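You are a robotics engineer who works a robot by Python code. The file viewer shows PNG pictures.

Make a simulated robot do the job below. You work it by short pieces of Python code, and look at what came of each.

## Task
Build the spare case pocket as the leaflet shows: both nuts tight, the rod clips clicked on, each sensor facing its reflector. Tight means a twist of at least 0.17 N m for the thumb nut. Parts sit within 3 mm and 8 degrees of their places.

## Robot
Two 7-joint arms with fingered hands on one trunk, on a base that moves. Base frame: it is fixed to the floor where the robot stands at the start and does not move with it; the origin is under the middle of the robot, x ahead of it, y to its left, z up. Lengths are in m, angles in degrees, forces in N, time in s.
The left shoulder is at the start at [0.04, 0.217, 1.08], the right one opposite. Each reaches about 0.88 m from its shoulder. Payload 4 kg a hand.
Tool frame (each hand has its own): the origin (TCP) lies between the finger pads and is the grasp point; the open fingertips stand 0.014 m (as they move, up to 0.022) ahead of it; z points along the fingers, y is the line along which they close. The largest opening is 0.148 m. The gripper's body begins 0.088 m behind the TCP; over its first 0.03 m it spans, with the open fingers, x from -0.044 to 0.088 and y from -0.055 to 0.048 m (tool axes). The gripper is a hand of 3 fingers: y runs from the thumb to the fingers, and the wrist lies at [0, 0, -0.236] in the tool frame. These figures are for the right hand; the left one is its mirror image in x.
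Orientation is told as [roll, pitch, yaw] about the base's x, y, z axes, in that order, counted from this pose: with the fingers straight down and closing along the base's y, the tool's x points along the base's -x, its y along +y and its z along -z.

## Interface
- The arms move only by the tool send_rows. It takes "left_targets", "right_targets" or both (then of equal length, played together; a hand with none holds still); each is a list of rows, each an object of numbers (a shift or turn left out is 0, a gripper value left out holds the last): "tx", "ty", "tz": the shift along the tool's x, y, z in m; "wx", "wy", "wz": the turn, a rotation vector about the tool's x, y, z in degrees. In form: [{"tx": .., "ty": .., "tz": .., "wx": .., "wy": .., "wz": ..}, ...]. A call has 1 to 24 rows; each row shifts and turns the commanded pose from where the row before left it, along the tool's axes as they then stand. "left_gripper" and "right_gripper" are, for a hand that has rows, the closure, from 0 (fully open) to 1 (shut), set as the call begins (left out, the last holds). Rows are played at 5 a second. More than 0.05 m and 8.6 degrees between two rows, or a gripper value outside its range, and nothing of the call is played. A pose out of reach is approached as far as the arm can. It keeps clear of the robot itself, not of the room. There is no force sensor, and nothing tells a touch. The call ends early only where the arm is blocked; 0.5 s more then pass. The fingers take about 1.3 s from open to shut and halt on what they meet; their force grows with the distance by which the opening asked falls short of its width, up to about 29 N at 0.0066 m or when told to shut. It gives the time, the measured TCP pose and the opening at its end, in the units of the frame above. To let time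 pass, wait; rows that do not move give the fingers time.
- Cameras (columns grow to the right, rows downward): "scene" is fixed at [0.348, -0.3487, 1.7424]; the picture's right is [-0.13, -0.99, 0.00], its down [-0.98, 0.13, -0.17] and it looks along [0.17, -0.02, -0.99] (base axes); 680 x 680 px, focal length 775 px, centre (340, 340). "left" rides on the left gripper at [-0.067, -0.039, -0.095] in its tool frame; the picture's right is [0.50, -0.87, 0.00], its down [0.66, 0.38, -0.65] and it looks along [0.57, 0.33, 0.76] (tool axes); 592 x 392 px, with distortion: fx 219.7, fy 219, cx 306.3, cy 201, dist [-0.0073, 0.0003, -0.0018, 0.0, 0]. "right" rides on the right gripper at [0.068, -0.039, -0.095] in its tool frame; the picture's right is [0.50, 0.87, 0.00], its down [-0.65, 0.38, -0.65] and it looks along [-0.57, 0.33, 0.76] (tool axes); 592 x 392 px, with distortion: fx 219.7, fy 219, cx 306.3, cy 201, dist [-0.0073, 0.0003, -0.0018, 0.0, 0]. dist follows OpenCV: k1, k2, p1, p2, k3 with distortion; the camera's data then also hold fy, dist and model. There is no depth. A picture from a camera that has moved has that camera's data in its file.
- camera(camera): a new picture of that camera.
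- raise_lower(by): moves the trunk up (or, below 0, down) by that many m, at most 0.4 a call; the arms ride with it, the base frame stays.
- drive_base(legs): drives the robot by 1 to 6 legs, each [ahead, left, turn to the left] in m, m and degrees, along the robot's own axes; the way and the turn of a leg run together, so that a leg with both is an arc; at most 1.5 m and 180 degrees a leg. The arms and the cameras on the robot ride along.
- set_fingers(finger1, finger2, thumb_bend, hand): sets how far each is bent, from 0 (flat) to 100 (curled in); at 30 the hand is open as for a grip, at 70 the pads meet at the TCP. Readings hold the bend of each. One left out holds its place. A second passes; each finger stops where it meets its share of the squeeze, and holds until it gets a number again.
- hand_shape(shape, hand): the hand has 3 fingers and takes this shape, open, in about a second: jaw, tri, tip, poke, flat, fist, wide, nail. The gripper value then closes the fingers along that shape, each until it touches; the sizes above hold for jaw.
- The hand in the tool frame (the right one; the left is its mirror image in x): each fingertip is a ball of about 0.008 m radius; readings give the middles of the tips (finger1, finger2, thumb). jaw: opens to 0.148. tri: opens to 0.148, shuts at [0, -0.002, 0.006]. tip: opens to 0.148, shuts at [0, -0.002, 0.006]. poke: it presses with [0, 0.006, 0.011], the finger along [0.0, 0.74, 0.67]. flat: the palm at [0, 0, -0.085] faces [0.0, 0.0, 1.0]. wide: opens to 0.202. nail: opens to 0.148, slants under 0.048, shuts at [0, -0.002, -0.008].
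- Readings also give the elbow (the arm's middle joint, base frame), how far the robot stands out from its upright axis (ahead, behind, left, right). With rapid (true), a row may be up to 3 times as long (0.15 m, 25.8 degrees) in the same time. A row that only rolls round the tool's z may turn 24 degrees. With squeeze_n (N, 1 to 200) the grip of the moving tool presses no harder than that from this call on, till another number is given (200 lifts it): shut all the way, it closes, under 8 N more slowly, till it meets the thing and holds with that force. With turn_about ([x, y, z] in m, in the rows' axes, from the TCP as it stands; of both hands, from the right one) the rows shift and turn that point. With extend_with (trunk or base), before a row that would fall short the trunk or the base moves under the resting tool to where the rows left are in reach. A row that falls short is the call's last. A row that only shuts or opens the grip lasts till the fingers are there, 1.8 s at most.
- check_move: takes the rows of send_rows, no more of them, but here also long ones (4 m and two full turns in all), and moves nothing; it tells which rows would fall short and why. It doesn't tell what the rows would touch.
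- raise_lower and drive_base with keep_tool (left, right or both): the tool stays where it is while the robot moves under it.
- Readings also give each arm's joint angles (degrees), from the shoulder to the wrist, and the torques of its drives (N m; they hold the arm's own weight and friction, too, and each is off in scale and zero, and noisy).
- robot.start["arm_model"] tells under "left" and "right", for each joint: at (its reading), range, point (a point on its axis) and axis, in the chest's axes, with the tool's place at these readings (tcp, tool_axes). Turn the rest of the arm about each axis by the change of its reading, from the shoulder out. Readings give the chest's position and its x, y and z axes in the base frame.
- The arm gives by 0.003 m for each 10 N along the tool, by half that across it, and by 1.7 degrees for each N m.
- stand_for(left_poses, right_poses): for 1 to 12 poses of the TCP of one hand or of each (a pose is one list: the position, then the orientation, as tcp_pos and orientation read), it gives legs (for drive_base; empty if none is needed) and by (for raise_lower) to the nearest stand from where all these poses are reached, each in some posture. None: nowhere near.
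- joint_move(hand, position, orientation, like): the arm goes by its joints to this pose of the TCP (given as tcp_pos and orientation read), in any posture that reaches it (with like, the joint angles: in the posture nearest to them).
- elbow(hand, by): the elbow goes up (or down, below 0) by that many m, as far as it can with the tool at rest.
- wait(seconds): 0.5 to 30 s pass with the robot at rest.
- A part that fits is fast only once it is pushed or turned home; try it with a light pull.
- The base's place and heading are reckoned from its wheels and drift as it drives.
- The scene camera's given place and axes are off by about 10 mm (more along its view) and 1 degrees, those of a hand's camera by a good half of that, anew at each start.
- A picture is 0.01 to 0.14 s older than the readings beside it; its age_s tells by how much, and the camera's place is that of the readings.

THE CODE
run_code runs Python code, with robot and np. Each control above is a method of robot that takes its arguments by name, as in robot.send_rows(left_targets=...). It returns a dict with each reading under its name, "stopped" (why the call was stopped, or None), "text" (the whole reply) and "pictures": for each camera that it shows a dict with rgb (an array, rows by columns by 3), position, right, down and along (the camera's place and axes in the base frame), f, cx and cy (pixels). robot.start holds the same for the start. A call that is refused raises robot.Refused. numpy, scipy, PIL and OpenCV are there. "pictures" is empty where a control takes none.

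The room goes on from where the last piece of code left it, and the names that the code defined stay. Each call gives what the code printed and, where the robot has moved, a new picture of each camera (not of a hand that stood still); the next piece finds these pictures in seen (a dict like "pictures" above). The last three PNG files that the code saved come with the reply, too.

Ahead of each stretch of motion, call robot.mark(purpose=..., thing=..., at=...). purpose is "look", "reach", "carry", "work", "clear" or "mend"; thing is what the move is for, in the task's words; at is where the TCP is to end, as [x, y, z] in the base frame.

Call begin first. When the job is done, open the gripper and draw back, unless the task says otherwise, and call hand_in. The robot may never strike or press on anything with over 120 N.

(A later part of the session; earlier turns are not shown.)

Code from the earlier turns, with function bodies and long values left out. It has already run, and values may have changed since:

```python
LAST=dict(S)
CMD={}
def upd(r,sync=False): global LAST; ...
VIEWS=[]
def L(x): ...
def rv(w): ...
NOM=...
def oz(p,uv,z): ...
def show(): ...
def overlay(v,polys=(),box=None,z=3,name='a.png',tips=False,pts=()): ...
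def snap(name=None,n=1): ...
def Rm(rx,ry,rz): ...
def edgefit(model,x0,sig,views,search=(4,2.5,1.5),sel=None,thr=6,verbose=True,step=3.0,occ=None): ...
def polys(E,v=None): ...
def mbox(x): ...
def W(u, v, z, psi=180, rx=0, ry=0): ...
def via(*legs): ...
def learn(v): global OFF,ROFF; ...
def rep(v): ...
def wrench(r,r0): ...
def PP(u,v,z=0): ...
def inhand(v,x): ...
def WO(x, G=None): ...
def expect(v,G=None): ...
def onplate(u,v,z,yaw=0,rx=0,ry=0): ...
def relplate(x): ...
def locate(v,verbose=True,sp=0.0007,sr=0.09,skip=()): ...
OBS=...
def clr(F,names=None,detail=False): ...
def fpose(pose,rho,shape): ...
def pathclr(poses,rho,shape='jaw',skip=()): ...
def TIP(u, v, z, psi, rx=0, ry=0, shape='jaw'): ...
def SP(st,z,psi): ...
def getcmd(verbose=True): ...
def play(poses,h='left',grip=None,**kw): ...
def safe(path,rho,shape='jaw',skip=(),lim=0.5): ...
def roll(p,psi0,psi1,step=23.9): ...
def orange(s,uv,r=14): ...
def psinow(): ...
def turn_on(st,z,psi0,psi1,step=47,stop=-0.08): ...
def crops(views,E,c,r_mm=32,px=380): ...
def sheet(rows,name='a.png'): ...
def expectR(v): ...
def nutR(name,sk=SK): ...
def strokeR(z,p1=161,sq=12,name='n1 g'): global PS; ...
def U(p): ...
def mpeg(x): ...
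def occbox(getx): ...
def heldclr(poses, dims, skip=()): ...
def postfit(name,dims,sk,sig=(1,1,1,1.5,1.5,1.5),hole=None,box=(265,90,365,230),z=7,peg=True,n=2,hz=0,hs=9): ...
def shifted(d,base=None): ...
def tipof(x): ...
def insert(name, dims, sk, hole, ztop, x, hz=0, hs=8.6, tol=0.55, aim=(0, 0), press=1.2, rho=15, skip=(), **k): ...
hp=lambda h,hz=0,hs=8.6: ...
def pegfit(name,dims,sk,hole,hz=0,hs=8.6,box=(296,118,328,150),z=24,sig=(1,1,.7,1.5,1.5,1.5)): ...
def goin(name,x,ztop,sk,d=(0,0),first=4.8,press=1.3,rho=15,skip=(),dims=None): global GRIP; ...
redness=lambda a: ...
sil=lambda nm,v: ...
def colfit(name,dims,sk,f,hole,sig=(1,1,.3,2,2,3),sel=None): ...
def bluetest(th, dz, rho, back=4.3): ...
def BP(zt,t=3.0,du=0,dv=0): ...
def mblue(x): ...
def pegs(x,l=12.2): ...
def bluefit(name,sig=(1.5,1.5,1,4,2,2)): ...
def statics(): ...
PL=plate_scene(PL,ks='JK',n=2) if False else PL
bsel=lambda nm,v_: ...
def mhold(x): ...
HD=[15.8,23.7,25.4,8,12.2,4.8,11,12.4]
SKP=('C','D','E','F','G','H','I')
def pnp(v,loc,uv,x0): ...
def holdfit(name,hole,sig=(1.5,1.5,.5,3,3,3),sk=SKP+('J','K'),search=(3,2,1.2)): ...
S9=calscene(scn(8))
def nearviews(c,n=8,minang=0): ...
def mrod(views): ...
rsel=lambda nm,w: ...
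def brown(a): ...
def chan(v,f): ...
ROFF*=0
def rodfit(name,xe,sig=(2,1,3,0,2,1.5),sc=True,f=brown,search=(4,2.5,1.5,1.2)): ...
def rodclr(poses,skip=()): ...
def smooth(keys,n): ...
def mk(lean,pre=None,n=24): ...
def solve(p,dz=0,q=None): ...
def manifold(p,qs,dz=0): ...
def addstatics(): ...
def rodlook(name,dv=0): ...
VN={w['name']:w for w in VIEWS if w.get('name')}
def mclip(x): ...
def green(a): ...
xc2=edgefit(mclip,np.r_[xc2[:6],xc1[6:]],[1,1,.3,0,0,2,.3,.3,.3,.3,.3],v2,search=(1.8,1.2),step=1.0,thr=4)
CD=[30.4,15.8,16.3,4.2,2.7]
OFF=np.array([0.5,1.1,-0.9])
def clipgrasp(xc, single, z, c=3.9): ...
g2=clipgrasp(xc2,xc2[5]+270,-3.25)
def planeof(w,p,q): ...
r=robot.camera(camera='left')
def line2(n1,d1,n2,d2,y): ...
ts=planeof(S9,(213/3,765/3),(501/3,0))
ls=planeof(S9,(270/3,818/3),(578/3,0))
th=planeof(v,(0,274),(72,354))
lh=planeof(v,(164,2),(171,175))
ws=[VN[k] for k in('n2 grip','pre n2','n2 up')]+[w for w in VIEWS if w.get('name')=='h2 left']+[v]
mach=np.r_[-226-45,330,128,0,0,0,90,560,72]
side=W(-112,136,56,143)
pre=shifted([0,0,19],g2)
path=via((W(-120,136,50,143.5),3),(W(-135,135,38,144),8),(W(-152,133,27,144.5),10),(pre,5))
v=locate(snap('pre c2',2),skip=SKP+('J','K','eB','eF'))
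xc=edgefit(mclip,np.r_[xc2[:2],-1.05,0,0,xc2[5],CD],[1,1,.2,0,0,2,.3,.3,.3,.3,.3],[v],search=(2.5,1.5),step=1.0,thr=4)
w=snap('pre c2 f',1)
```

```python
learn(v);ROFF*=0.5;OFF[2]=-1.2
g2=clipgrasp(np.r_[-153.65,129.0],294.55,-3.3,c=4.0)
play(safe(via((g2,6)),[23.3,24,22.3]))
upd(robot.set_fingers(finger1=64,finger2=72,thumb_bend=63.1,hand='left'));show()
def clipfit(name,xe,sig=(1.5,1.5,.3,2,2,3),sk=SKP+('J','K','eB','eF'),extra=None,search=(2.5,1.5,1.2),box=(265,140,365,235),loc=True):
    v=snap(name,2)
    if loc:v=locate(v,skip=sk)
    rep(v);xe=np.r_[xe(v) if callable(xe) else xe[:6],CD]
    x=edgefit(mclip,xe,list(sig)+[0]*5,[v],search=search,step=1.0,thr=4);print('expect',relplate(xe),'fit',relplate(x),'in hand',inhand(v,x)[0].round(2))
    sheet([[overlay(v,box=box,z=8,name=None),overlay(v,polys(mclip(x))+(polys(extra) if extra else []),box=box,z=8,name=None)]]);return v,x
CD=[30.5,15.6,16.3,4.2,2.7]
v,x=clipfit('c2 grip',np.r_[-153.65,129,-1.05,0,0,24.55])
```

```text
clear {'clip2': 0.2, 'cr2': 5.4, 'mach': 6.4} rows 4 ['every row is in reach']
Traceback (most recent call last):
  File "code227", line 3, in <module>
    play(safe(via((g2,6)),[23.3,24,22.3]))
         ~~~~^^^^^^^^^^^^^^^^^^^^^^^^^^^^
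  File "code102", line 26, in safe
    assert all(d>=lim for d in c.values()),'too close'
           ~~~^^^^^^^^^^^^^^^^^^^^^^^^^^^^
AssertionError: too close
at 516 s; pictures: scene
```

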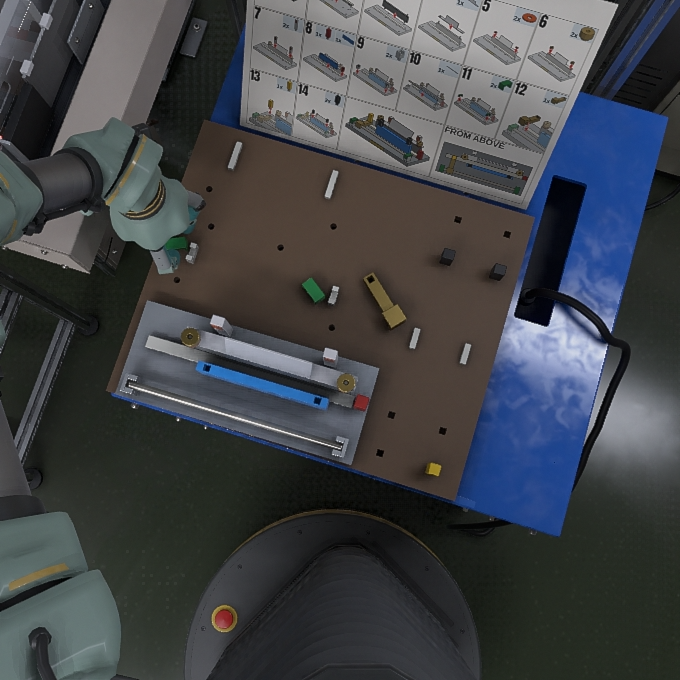

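```python
g2=clipgrasp(np.r_[-153.65,129.0],294.55,-3.3,c=5.0)
play(safe(via((g2,6)),[23.3,24,22.3]))
upd(robot.set_fingers(finger1=64,finger2=72,thumb_bend=63.1,hand='left'));show()
def clipfit(name,xe,sig=(1.5,1.5,.3,2,2,3),sk=SKP+('J','K','eB','eF'),extra=None,search=(2.5,1.5,1.2),box=(265,140,365,235),loc=True):
    v=snap(name,2)
    if loc:v=locate(v,skip=sk)
    rep(v);xe=np.r_[xe(v) if callable(xe) else xe[:6],CD]
    x=edgefit(mclip,xe,list(sig)+[0]*5,[v],search=search,step=1.0,thr=4);print('expect',relplate(xe),'fit',relplate(x),'in hand',inhand(v,x)[0].round(2))
    sheet([[overlay(v,box=box,z=8,name=None),overlay(v,polys(mclip(x))+(polys(extra) if extra else []),box=box,z=8,name=None)]]);return v,x
CD=[30.5,15.6,16.3,4.2,2.7]
v,x=clipfit('c2 grip',np.r_[-153.9,129.6,-1.05,0,0,24.55])
```

```text
clear {'clip2': 1.0, 'cr2': 5.4, 'mach': 6.4} rows 4 ['every row is in reach']
shape fingers w 0.0207 bend [63.0, 64.0, 63.0] tips [[-17.0, 9.8, 6.0], [14.2, 6.8, 9.3], [-0.8, -22.0, 6.2]]
c2 grip {'t8': 0.18, 't9': 0.01} eL(31)-0.00 d [-0.19 -1.44  0.6 ] sd [0.18 0.12 0.31]
true [-154.96  132.89    4.33] psi 144.60 tilt [0.24 0.07] true-cmd [ 0.85 -0.04  0.83] [ 0.09 -0.02  0.09]
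fit [-152.96  130.36   -0.98    2.9     0.3    23.78   30.5    15.6    16.3     4.2     2.7 ] sd [0.2  0.19 0.26 0.83 1.46 1.13 0.   0.   0.   0.   0.  ]
expect [-150.91  149.44   -1.05    0.      0.     23.24] fit [-149.95  150.18   -0.98    2.9     0.3    22.47] in hand [3.12 0.92 5.29]
at 519 s; pictures: scene, left, a.png
```

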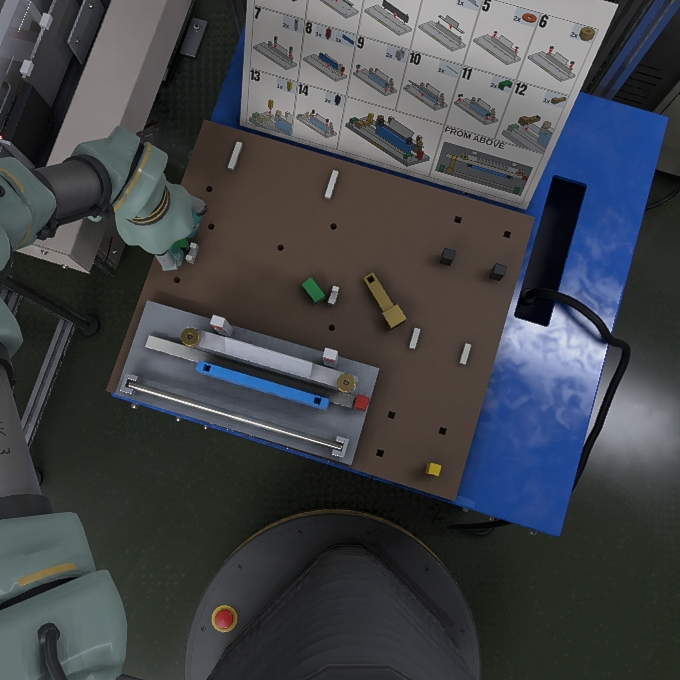

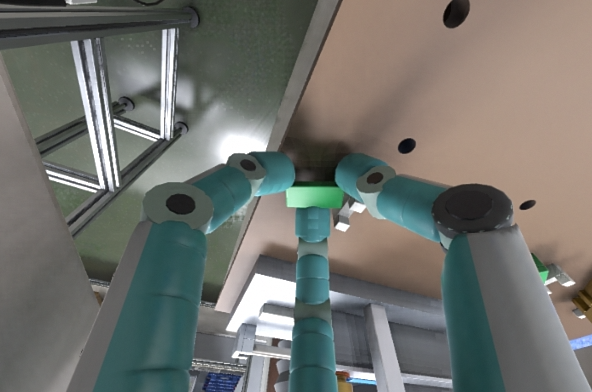

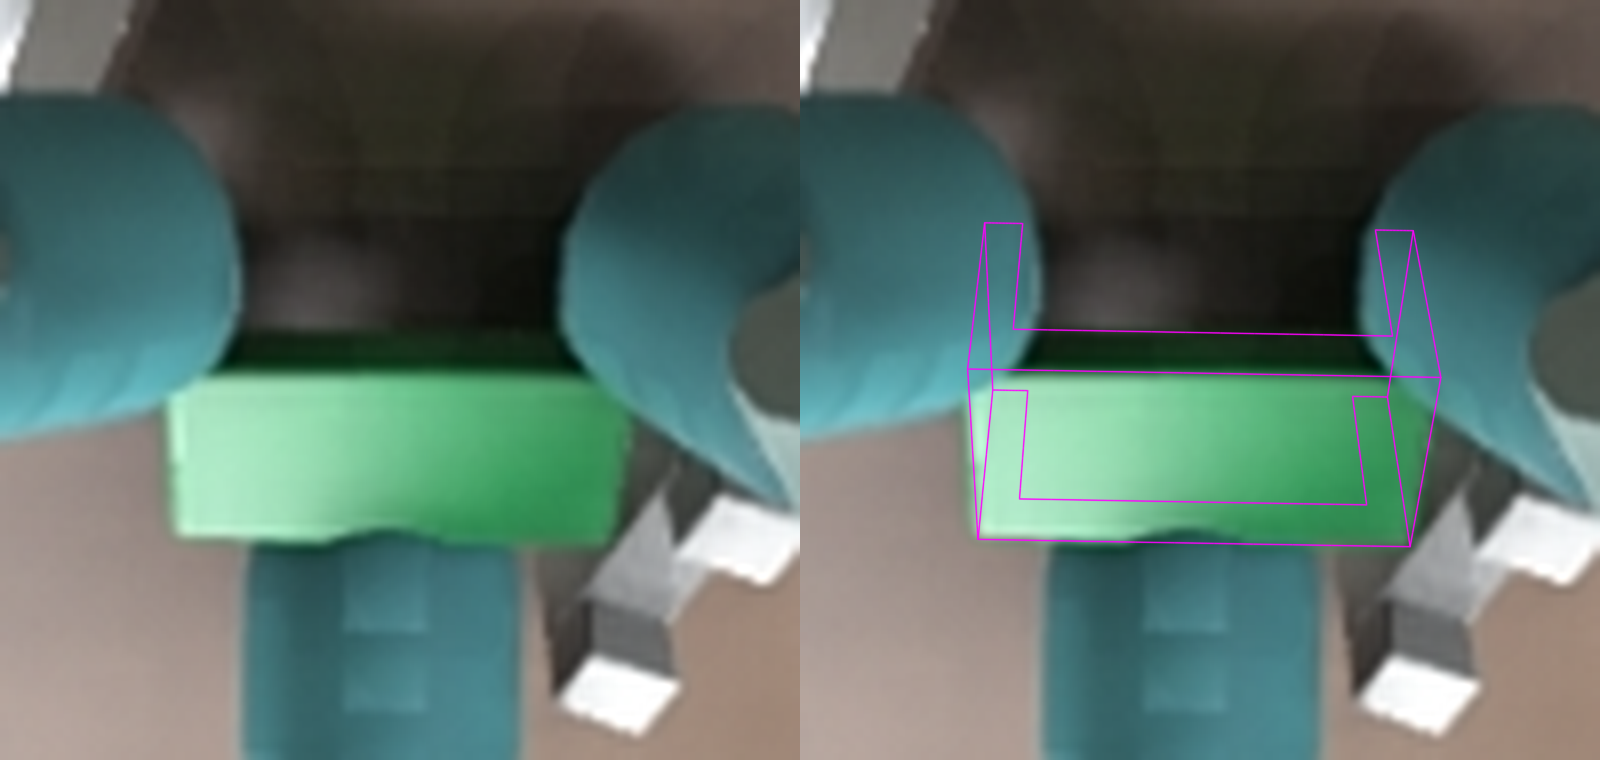

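```python
GRIP=inhand(v,np.r_[x[:3],0,0,x[5]]);OBS.pop('clip2')
robot.mark(purpose='carry',thing='left rod clip',at=L(TIP(*PP(-136,-47,28),31.3)[0]))
play(via((shifted([-0.5,0,8]),4),(shifted([-0.5,0,22]),7)));show()
v,x=clipfit('c2 up',expect,sig=(1.5,1.5,1.5,5,3,3),search=(4,2.5,1.5))
```

```text
shape fingers w 0.0203 bend [64.0, 63.0, 64.0] tips [[-15.4, 11.5, 5.8], [16.6, 7.6, 9.9], [0.2, -20.4, 5.9]]
c2 up {'t8': 0.24, 't9': 0.09} eL(31)-0.03 d [ 0.41 -0.6   0.61] sd [0.18 0.15 0.35]
true [-154.59  133.52   24.8 ] psi 144.54 tilt [0.09 0.07] true-cmd [ 1.72  0.59 -0.7 ] [-0.05 -0.02  0.04]
fit [-152.88  130.75   18.88   -4.79    3.32   29.65   30.5    15.6    16.3     4.2     2.7 ] sd [0.28 0.33 0.48 0.77 1.53 1.27 0.   0.   0.   0.   0.  ]
expect [-149.57  150.78   19.5    -0.13    0.06   22.42] fit [-149.87  150.56   18.88   -4.79    3.32   28.35] in hand [3.01 1.27 5.91]
at 520 s; pictures: scene, left, a.png
```

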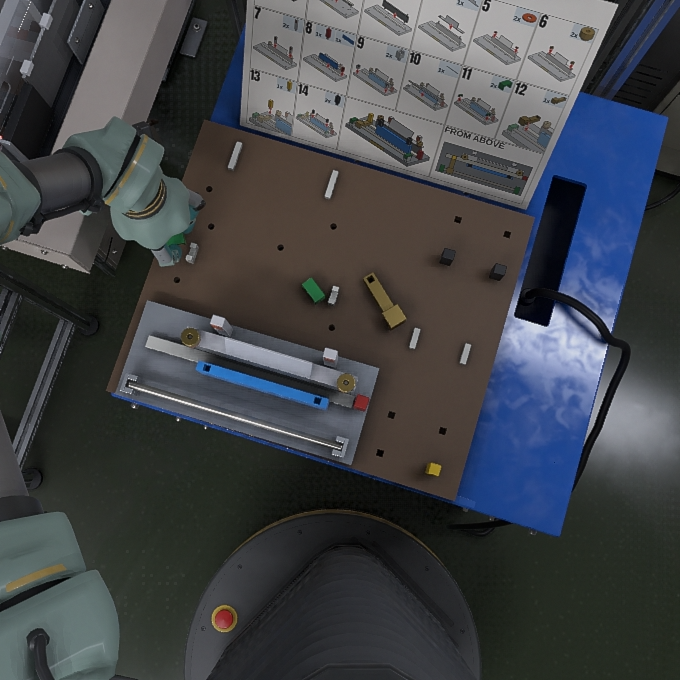

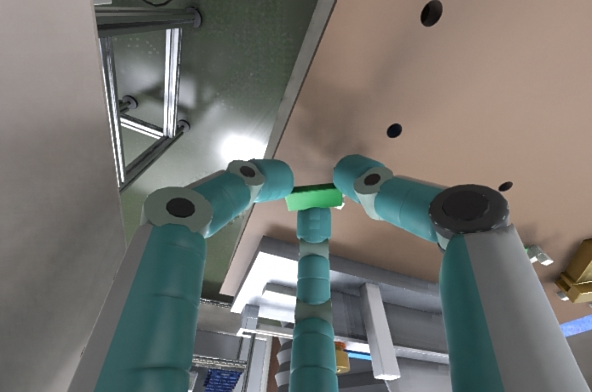

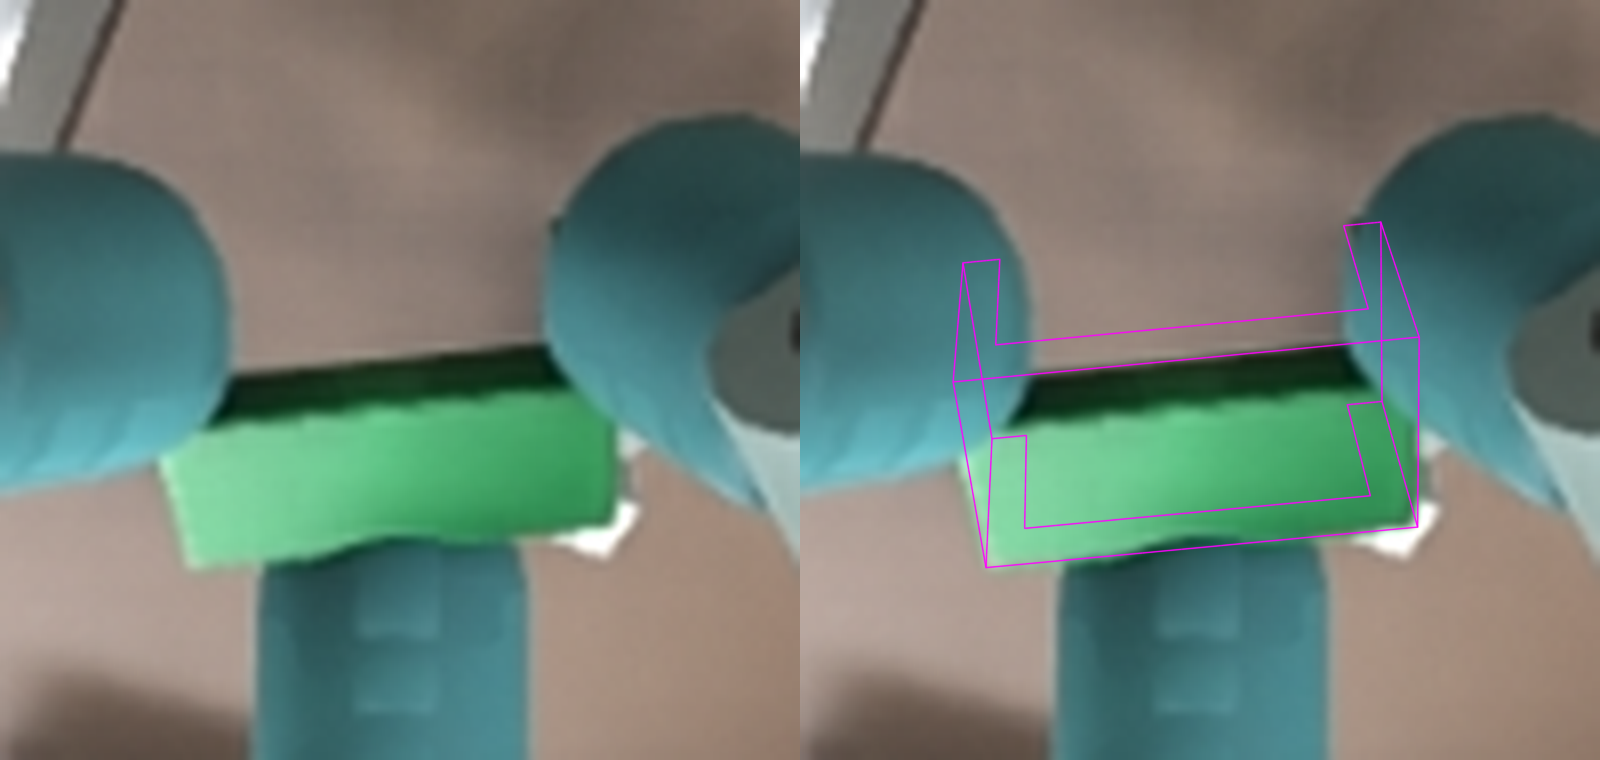

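```python
best_=[]
for rx0 in(8,14,20):
    xx=edgefit(mclip,np.r_[-152.6,130,20.5,rx0,1,29,CD],[2,2,2,6,4,3]+[0]*5,[v],search=(3,2,1.2),step=1.0,thr=4);best_.append(xx)
box=(265,140,365,235)
sheet([[overlay(v,polys(mclip(xx)),box=box,z=5.5,name=None) for xx in best_]])
print([inhand(v,xx)[0].round(2) for xx in best_]);print((np.array(v['tips'])*1e3).round(1))
```

```text
fit [-152.29  129.63   20.03   11.31    3.28   30.47   30.5    15.6    16.3     4.2     2.7 ] sd [0.34 0.38 0.59 0.59 1.41 1.09 0.   0.   0.   0.   0.  ]
fit [-152.05  129.38   19.61   11.17    3.46   30.15   30.5    15.6    16.3     4.2     2.7 ] sd [0.31 0.38 0.57 0.54 1.4  1.08 0.   0.   0.   0.   0.  ]
fit [-152.4   129.64   20.12   11.52    2.59   31.01   30.5    15.6    16.3     4.2     2.7 ] sd [0.33 0.38 0.59 0.59 1.19 0.91 0.   0.   0.   0.   0.  ]
[array([4.13, 1.84, 4.76]), array([4.48, 1.9 , 5.19]), array([4.04, 1.9 , 4.68])]
[[-15.4  11.5   5.8]
 [ 16.6   7.6   9.9]
 [  0.2 -20.4   5.9]]
at 520 s; pictures: a.png
```

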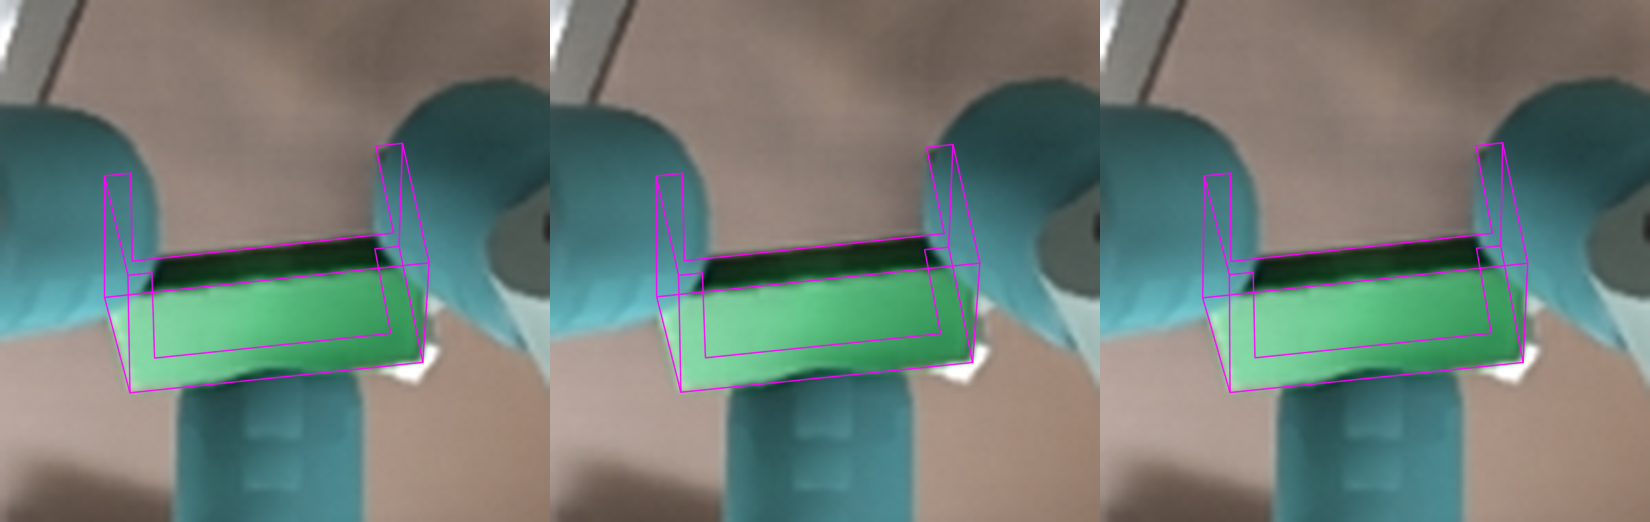

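```python
x=np.mean(best_,0);GRIP=inhand(v,x);RC=[19.2,18.2,20.4];OFF=np.array([0.5,0.9,-0.9]);ROFF*=0
keys=[x[:6],[-148,112,36,10,3,20],[-152,40,46,6,2,-25],[-146,-40,50,1,0,-76],np.r_[PP(-140.4,-47,46.5),0,0,PL[2]-90]]
X=smooth(keys,16);path=[WO(a) for a in X];print(np.abs(np.diff(X,axis=0)).max(0))
path=via(*[(p,50) for p in path]);print(len(path))
safe(path,RC);heldclr(path,CD[:3])
print({k:a for k,a in clr(fpose(WO(np.r_[PP(-140.4,-47,29.9),0,0,PL[2]-90]),RC,'jaw'),None,True).items() if min(a)<12})
play(path);show()
HJ=mhold(np.r_[onplate(-140,-47,25.7,180),HD])
v,x=clipfit('c2 over',expect,sig=(1.5,1.5,1,4,3,3),sk=SKP+('J','K','eB'),extra=HJ,search=(3,2,1.2),box=(262,125,366,225))
```

```text
[ 2.932  16.0049  7.5595  1.032   0.5187 10.2791]
24
clear {'guide': 24.4, 'cr2': 16.6, 'nutL': 13.9, 'hJ': 9.9, 'rodP': 13.2, 'mach': 10.0} rows 24 ['every row is in reach']
held {'cr2': 6.1, 'hJ': 4.5, 'rodP': 6.9}
{'hJ': [-0.1, 0.4, 0.4], 'rodP': [2.6, 6.4, 6.4]}
shape fingers w 0.0202 bend [64.0, 63.0, 64.0] tips [[-13.8, 12.1, 5.6], [16.6, 7.6, 9.9], [0.2, -20.4, 5.9]]
c2 over {'t4': 0.18} eF(23)0.01 eL(9)-0.02 d [ 0.16 -0.36  0.1 ] sd [0.23 0.11 0.22]
true [-132.75  -66.28   51.98] psi 25.72 tilt [-3.79 11.13] true-cmd [1.18 0.78 0.7 ] [-0.38  0.01  0.29]
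fit [-138.22  -66.77   48.07   -1.66   -1.07  -88.05   30.5    15.6    16.3     4.2     2.7 ] sd [0.27 0.1  0.21 0.44 0.83 1.02 0.   0.   0.   0.   0.  ]
expect [-139.72  -47.19   48.11   -0.02   -0.38  -89.71] fit [-139.72  -47.24   48.07   -1.66   -1.07  -89.36] in hand [4.23 1.83 4.92]
at 526 s; pictures: scene, left, a.png
```

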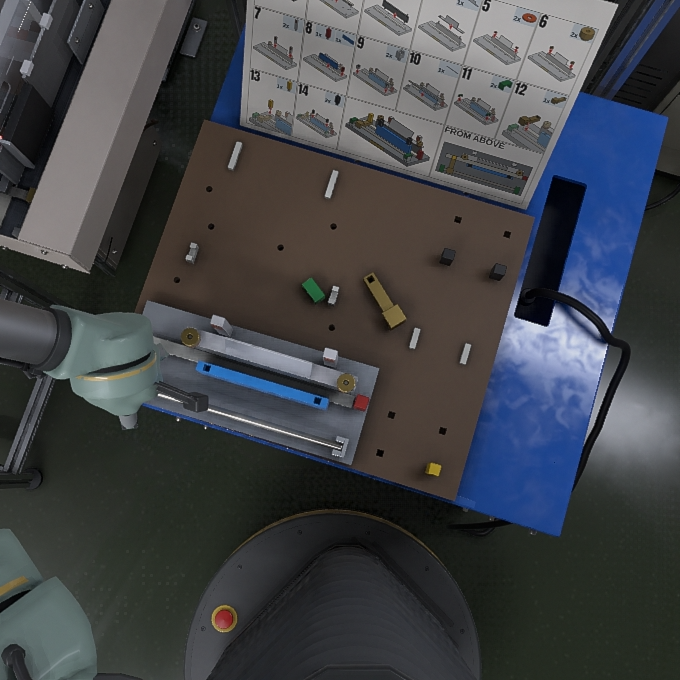

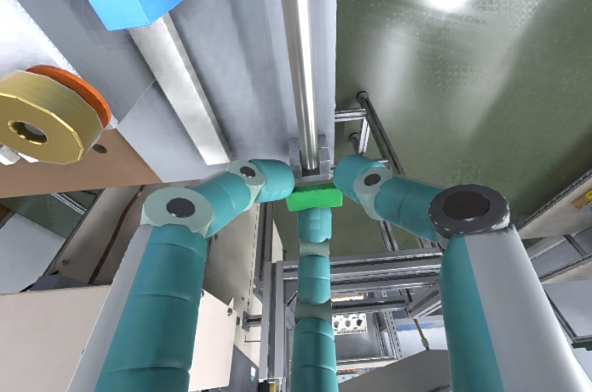

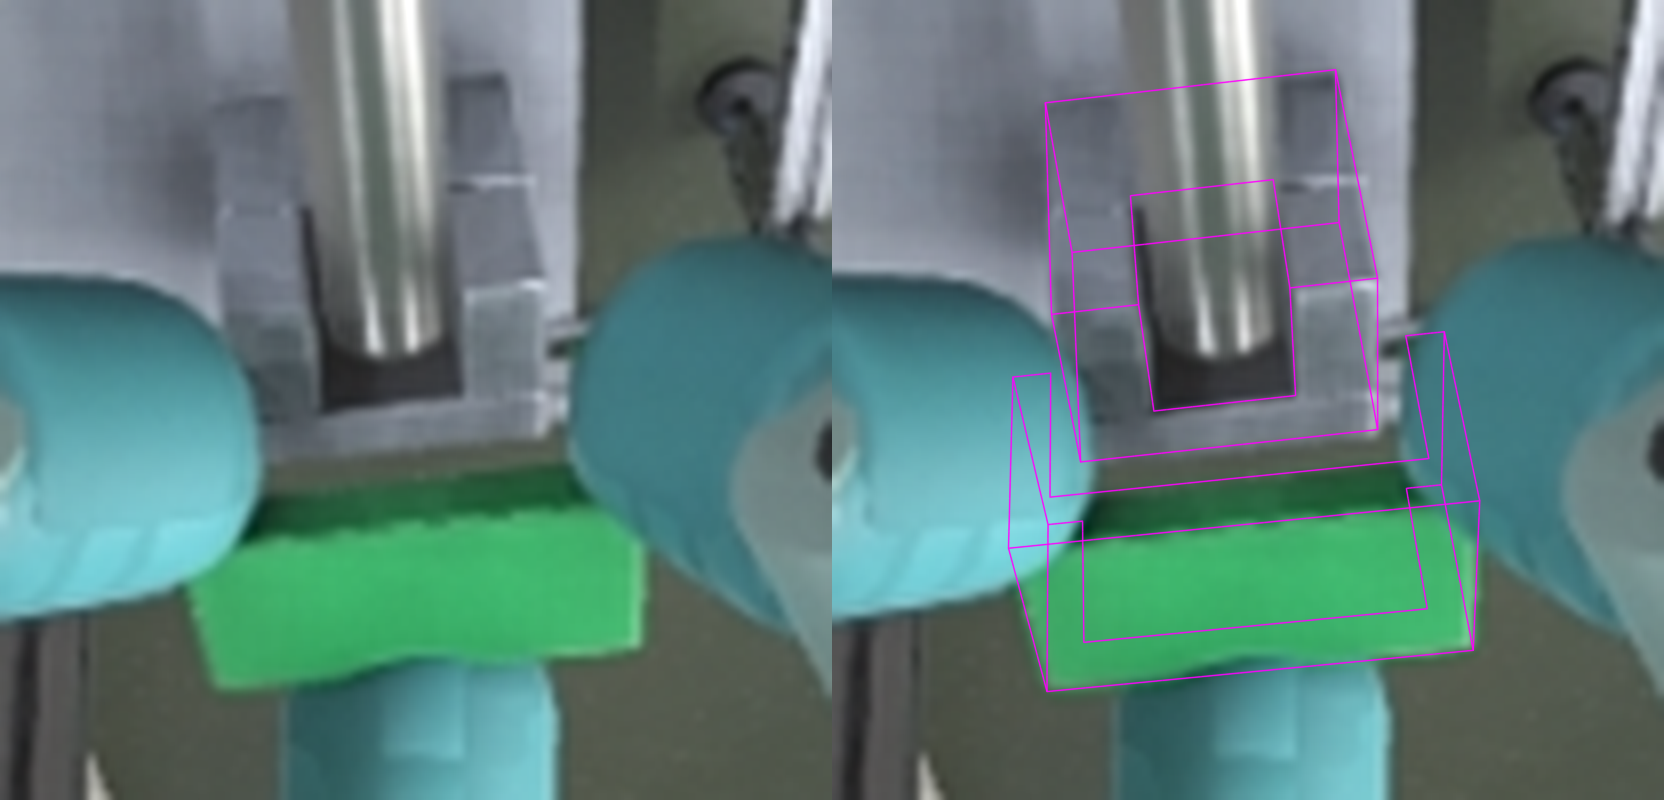

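```python
def holderseen(v,hole,yaw):
    xh=edgefit(mhold,np.r_[onplate(*hole,25.7,yaw),HD],[.7,.7,0.05,0,0,2]+[0]*8,[v],search=(1.5,1.0),step=1.0,thr=4,verbose=0);print('holder',relplate(xh));return xh
xh=holderseen(v,NOM['J'],180)
foot=lambda x:x[:3]-Rm(*x[3:6])[:,2]*16.3
print('foot',relplate(np.r_[foot(x),0,0,0])[:3])
learn(v);GRIP=inhand(v,x);T0=LAST['left_joint torques']
tgt=lambda z:np.r_[xh[0]-0.3,xh[1],z,-0.8,-0.4,xh[5]+90]
play(via((WO(tgt(42.9)),3)))
v,x=clipfit('c2 near',expect,sig=(1,1,.4,2,1,2),sk=SKP+('J','K','eB'),extra=HJ,search=(2,1.2),box=(262,125,366,225))
xh=holderseen(v,NOM['J'],180);print('foot',relplate(np.r_[foot(x),0,0,0])[:3])
```

```text
holder [-140.17  -47.11   25.7     0.      0.    180.4 ]
foot [-140.19  -47.55   31.78]
c2 near {'t4': 0.11} eF(19)0.08 d [1.18 0.15 0.25] sd [0.27 0.12 0.28]
true [-133.16  -66.75   44.98] psi 25.30 tilt [-2.74 10.24] true-cmd [ 1.59  0.27 -1.22] [-0.11 -0.06  0.06]
fit [-138.53  -66.98   40.99   -0.76   -0.32  -87.58   30.5    15.6    16.3     4.2     2.7 ] sd [0.22 0.08 0.18 0.41 0.62 0.76 0.   0.   0.   0.   0.  ]
expect [-140.08  -47.59   40.97   -0.72   -0.13  -89.82] fit [-140.04  -47.44   40.99   -0.76   -0.32  -88.89] in hand [4.14 1.95 4.89]
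holder [-140.45  -46.88   25.71    0.      0.    176.57]
foot [-140.25  -47.53   24.69]
at 527 s; pictures: scene, left, a.png
```

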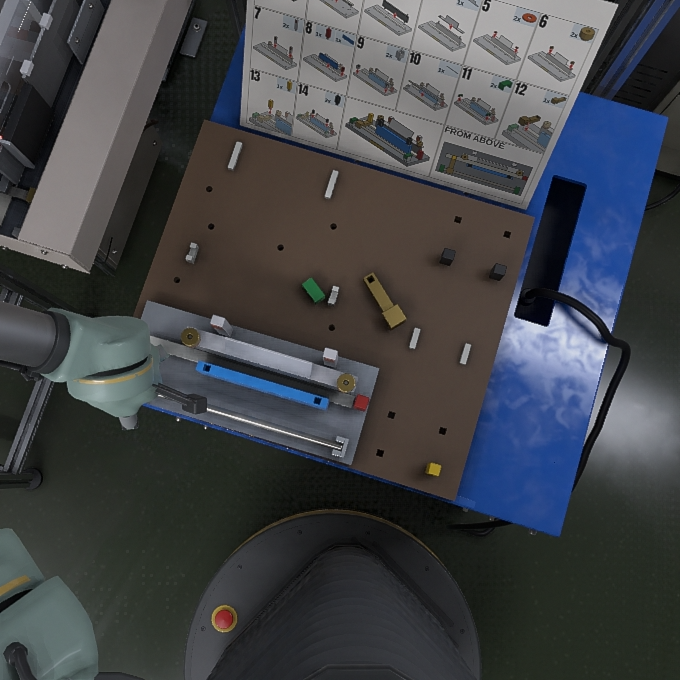

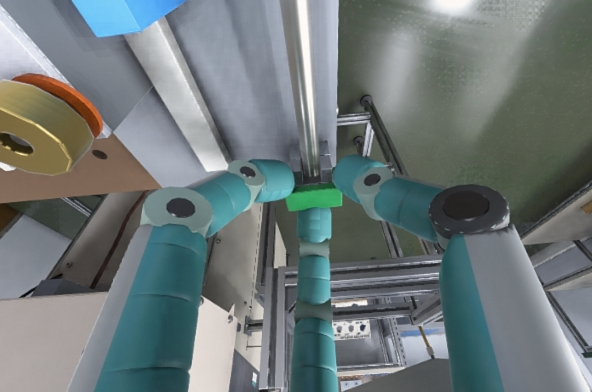

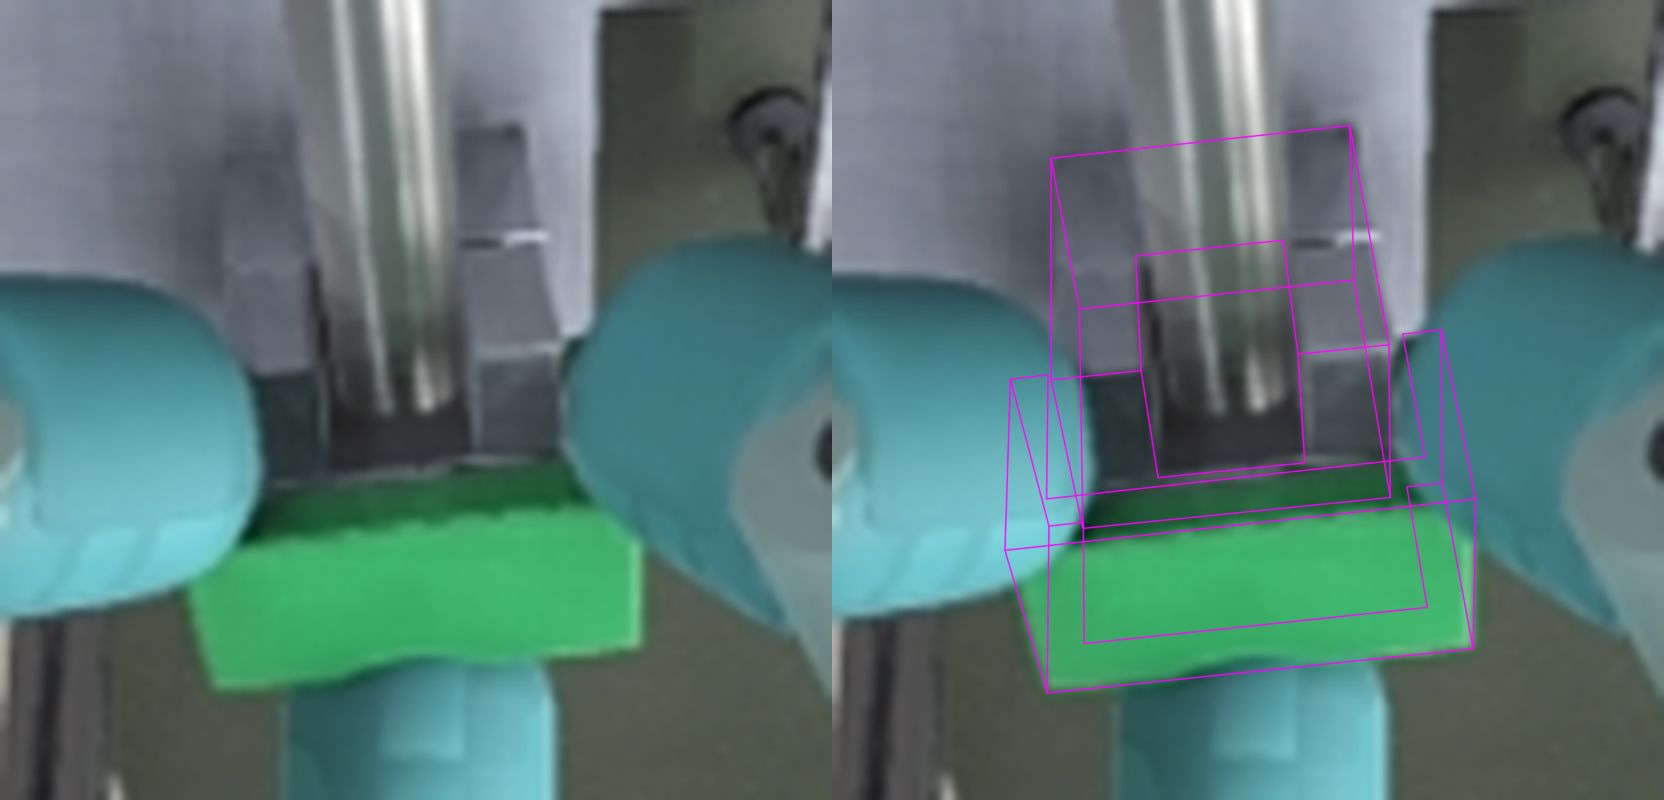

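```python
T0=LAST['left_joint torques']
play(via((shifted([-0.2,0.1,-5]),1.7)));show()
v,x=clipfit('c2 in',expect,sig=(1,1,1,3,2,2),sk=SKP+('J','K','eB'),extra=HJ,search=(2.5,1.2),box=(262,125,366,225));print(wrench(LAST,T0))
```

```text
shape fingers w 0.0203 bend [65.0, 63.0, 64.0] tips [[-14.1, 12.2, 4.2], [16.6, 7.6, 9.9], [0.2, -20.4, 5.9]]
c2 in {'t4': 0.02} eF(17)0.03 d [ 0.13 -0.19  0.16] sd [0.27 0.12 0.27]
true [-133.27  -66.34   40.25] psi 25.29 tilt [-2.78 10.3 ] true-cmd [ 1.68  0.58 -0.94] [-0.15  0.    0.05]
fit [-139.07  -66.64   35.98   -0.92   -0.52  -87.67   30.5    15.6    16.3     4.2     2.7 ] sd [0.25 0.08 0.2  0.42 0.69 0.82 0.   0.   0.   0.   0.  ]
expect [-140.18  -47.18   36.25   -0.79   -0.17  -89.83] fit [-140.57  -47.09   35.98   -0.92   -0.52  -88.98] in hand [4.5  2.07 5.26]
(array([ 1.1, -0.6, -4.2]), array([-0.4 , -1.31, -0.44,  0.42, -0.43,  0.08,  0.06]))
at 527 s; pictures: scene, left, a.png
```

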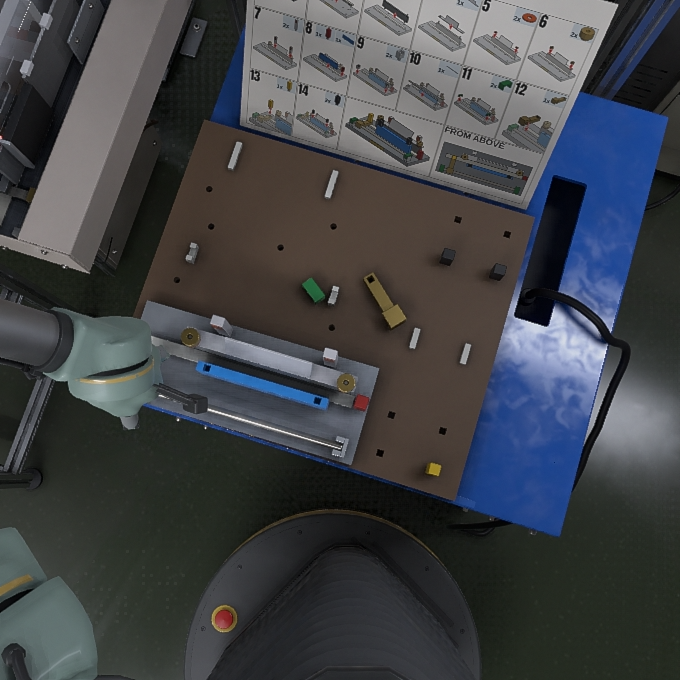

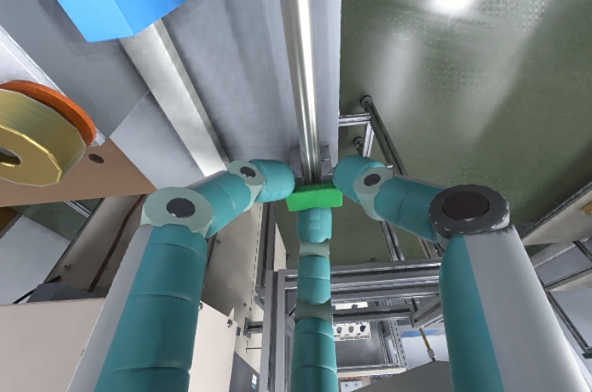

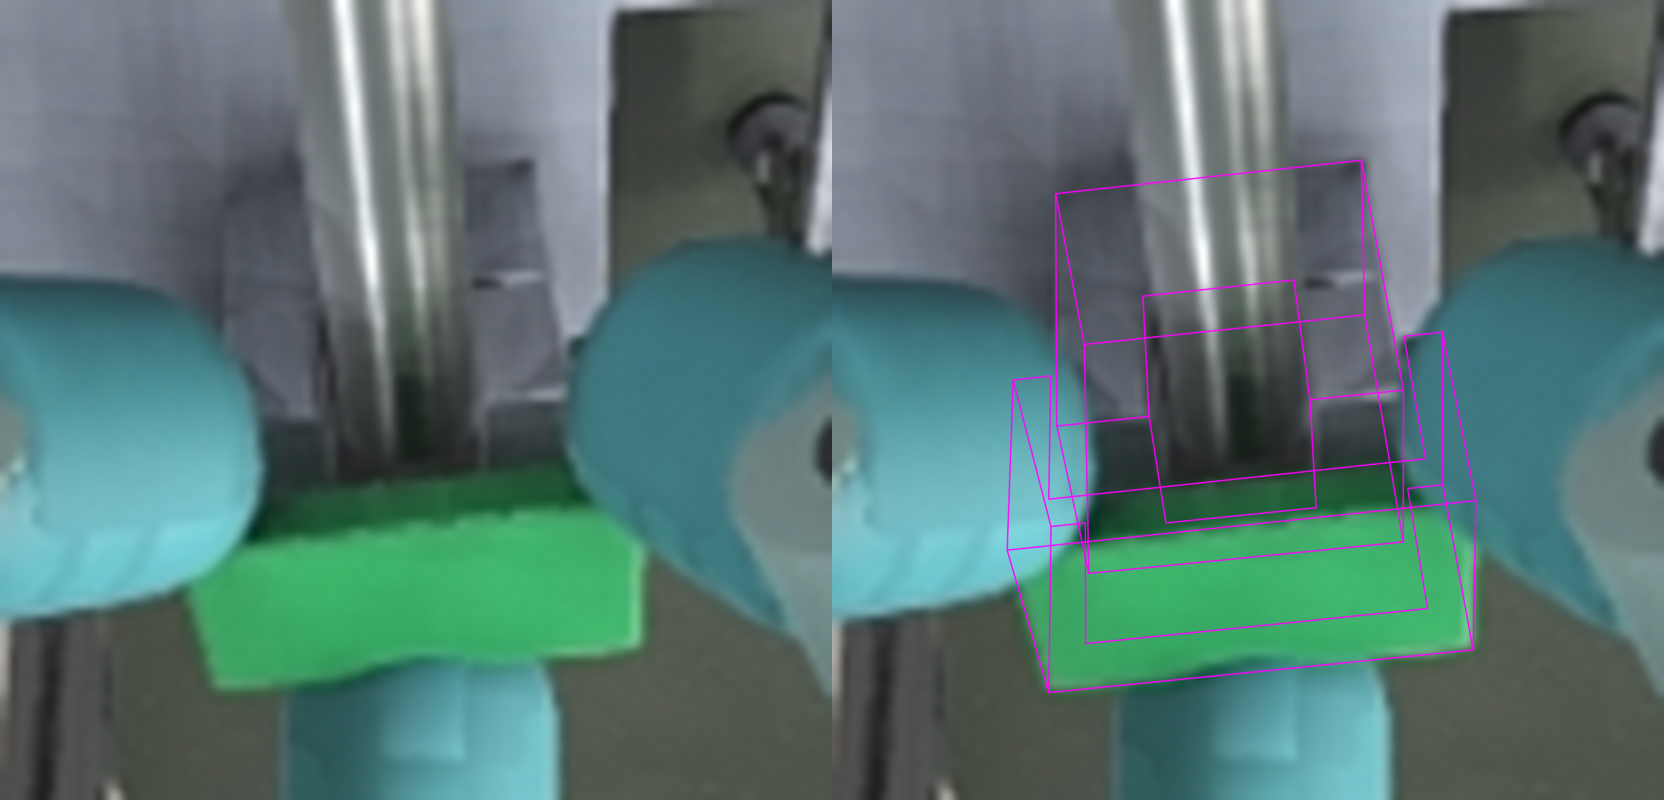

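```python
robot.mark(purpose='work',thing='left rod clip',at=L(shifted([0,0,-9])[0]))
T0=LAST['left_joint torques']
play(via((shifted([0,0,-6.4]),1.6)));show()
v,x=clipfit('c2 seat',expect,sig=(1,1,1.5,4,2,2),sk=SKP+('J','K','eB'),extra=HJ,search=(2.5,1.2),box=(262,125,366,225));print(wrench(LAST,T0))
```

```text
shape fingers w 0.0198 bend [65.0, 63.0, 64.0] tips [[-14.1, 12.2, 4.2], [16.6, 7.6, 9.9], [0.2, -20.4, 5.9]]
c2 seat {'t4': 1.32} eF(19)0.01 eL(3)-0.09 d [ 0.62  0.66 -1.44] sd [0.22 0.09 0.2 ]
true [-132.68  -66.26   34.22] psi 25.25 tilt [-2.82 10.4 ] true-cmd [ 2.27  0.65 -0.57] [-0.21  0.09  0.01]
fit [-138.01  -66.57   30.89   -0.83    0.62  -88.33   30.5    15.6    16.3     4.2     2.7 ] sd [0.24 0.08 0.19 0.39 0.66 0.78 0.   0.   0.   0.   0.  ]
expect [-139.59  -47.11   30.23   -0.88   -0.22  -89.87] fit [-139.5   -47.04   30.89   -0.83    0.62  -89.63] in hand [4.24 1.88 4.25]
(array([-1.4,  0.4, -2.9]), array([-0.56,  0.15, -0.26, -0.91,  0.11,  0.08, -0.02]))
at 529 s; pictures: scene, left, a.png
```

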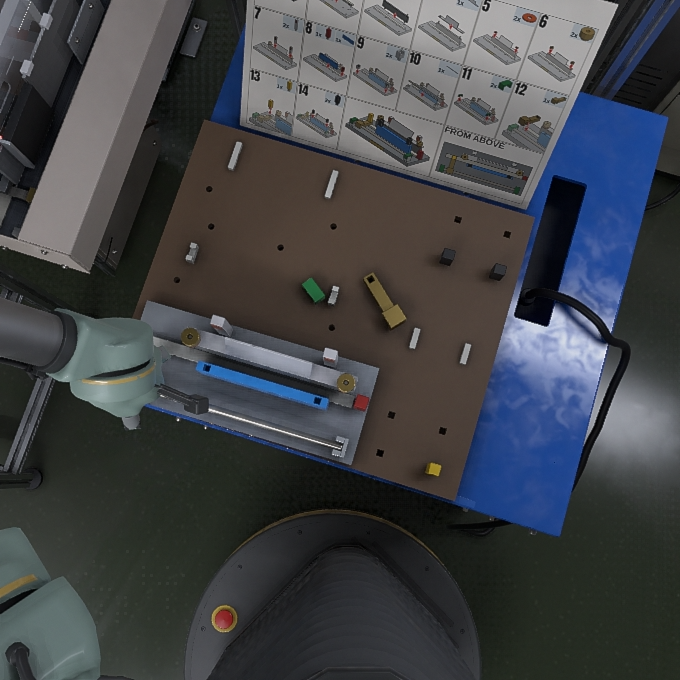

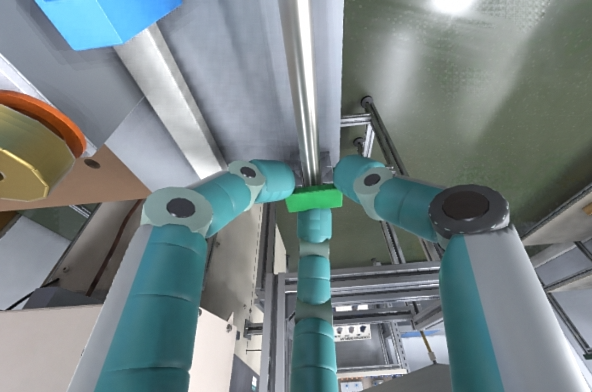

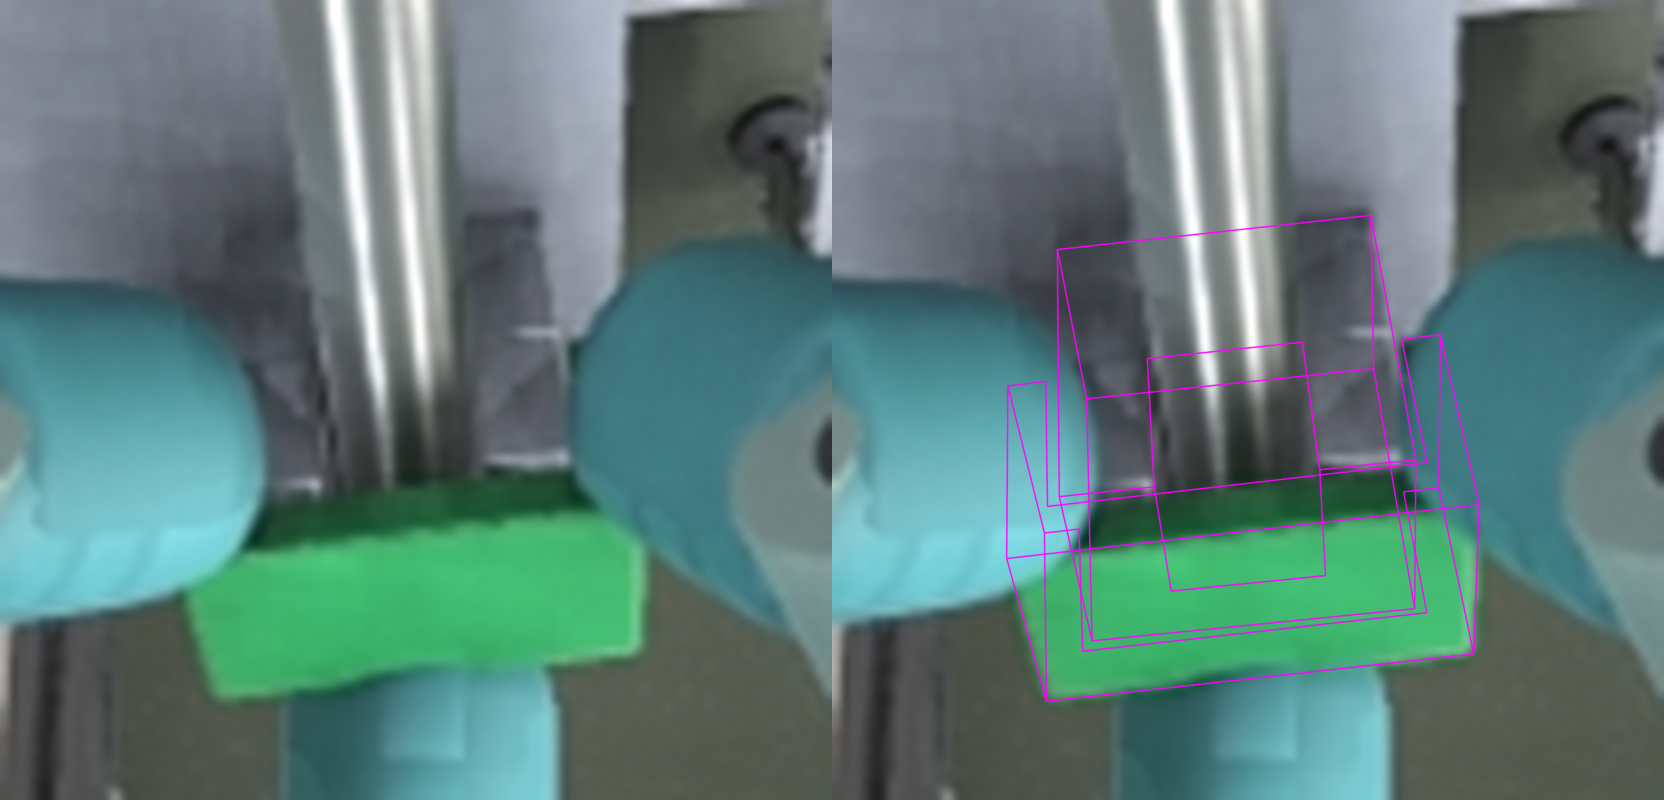

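```python
play(via((shifted([-0.3,0,-4]),1.4)));show()
v,x=clipfit('c2 press',expect,sig=(1,1,2.5,5,3,2),sk=SKP+('J','K','eB','t4'),extra=HJ,search=(4,2.5,1.2),box=(262,125,366,225));print(wrench(LAST,T0));xh=holderseen(v,NOM['J'],180)
```

```text
shape fingers w 0.0206 bend [62.0, 67.0, 63.0] tips [[-20.1, 6.5, 7.1], [10.0, 6.7, 6.9], [-0.2, -21.9, 5.9]]
c2 press {} eF(19)0.01 d [ 0.01 -0.36  0.06] sd [0.7  0.14 0.69]
true [-136.18  -68.15   32.41] psi 25.50 tilt [-3.04 10.7 ] true-cmd [-0.93 -1.23  1.62] [-0.38  0.41  0.28]
fit [-140.7   -67.69   28.04   -9.91    2.98  -88.61   30.5    15.6    16.3     4.2     2.7 ] sd [0.75 0.16 0.64 0.7  0.65 0.84 0.   0.   0.   0.   0.  ]
expect [-143.15  -48.96   28.45   -1.2    -0.39  -89.6 ] fit [-142.21  -48.1    28.04   -9.91    2.98  -89.92] in hand [2.96 2.22 5.1 ]
(array([ 3.5,  3.3, -8.2]), array([ 1.75, -3.29,  1.61, -0.16, -0.07, -0.74, -0.09]))
holder [-139.38  -47.17   25.7     0.      0.    180.7 ]
at 530 s; pictures: scene, left, a.png
```

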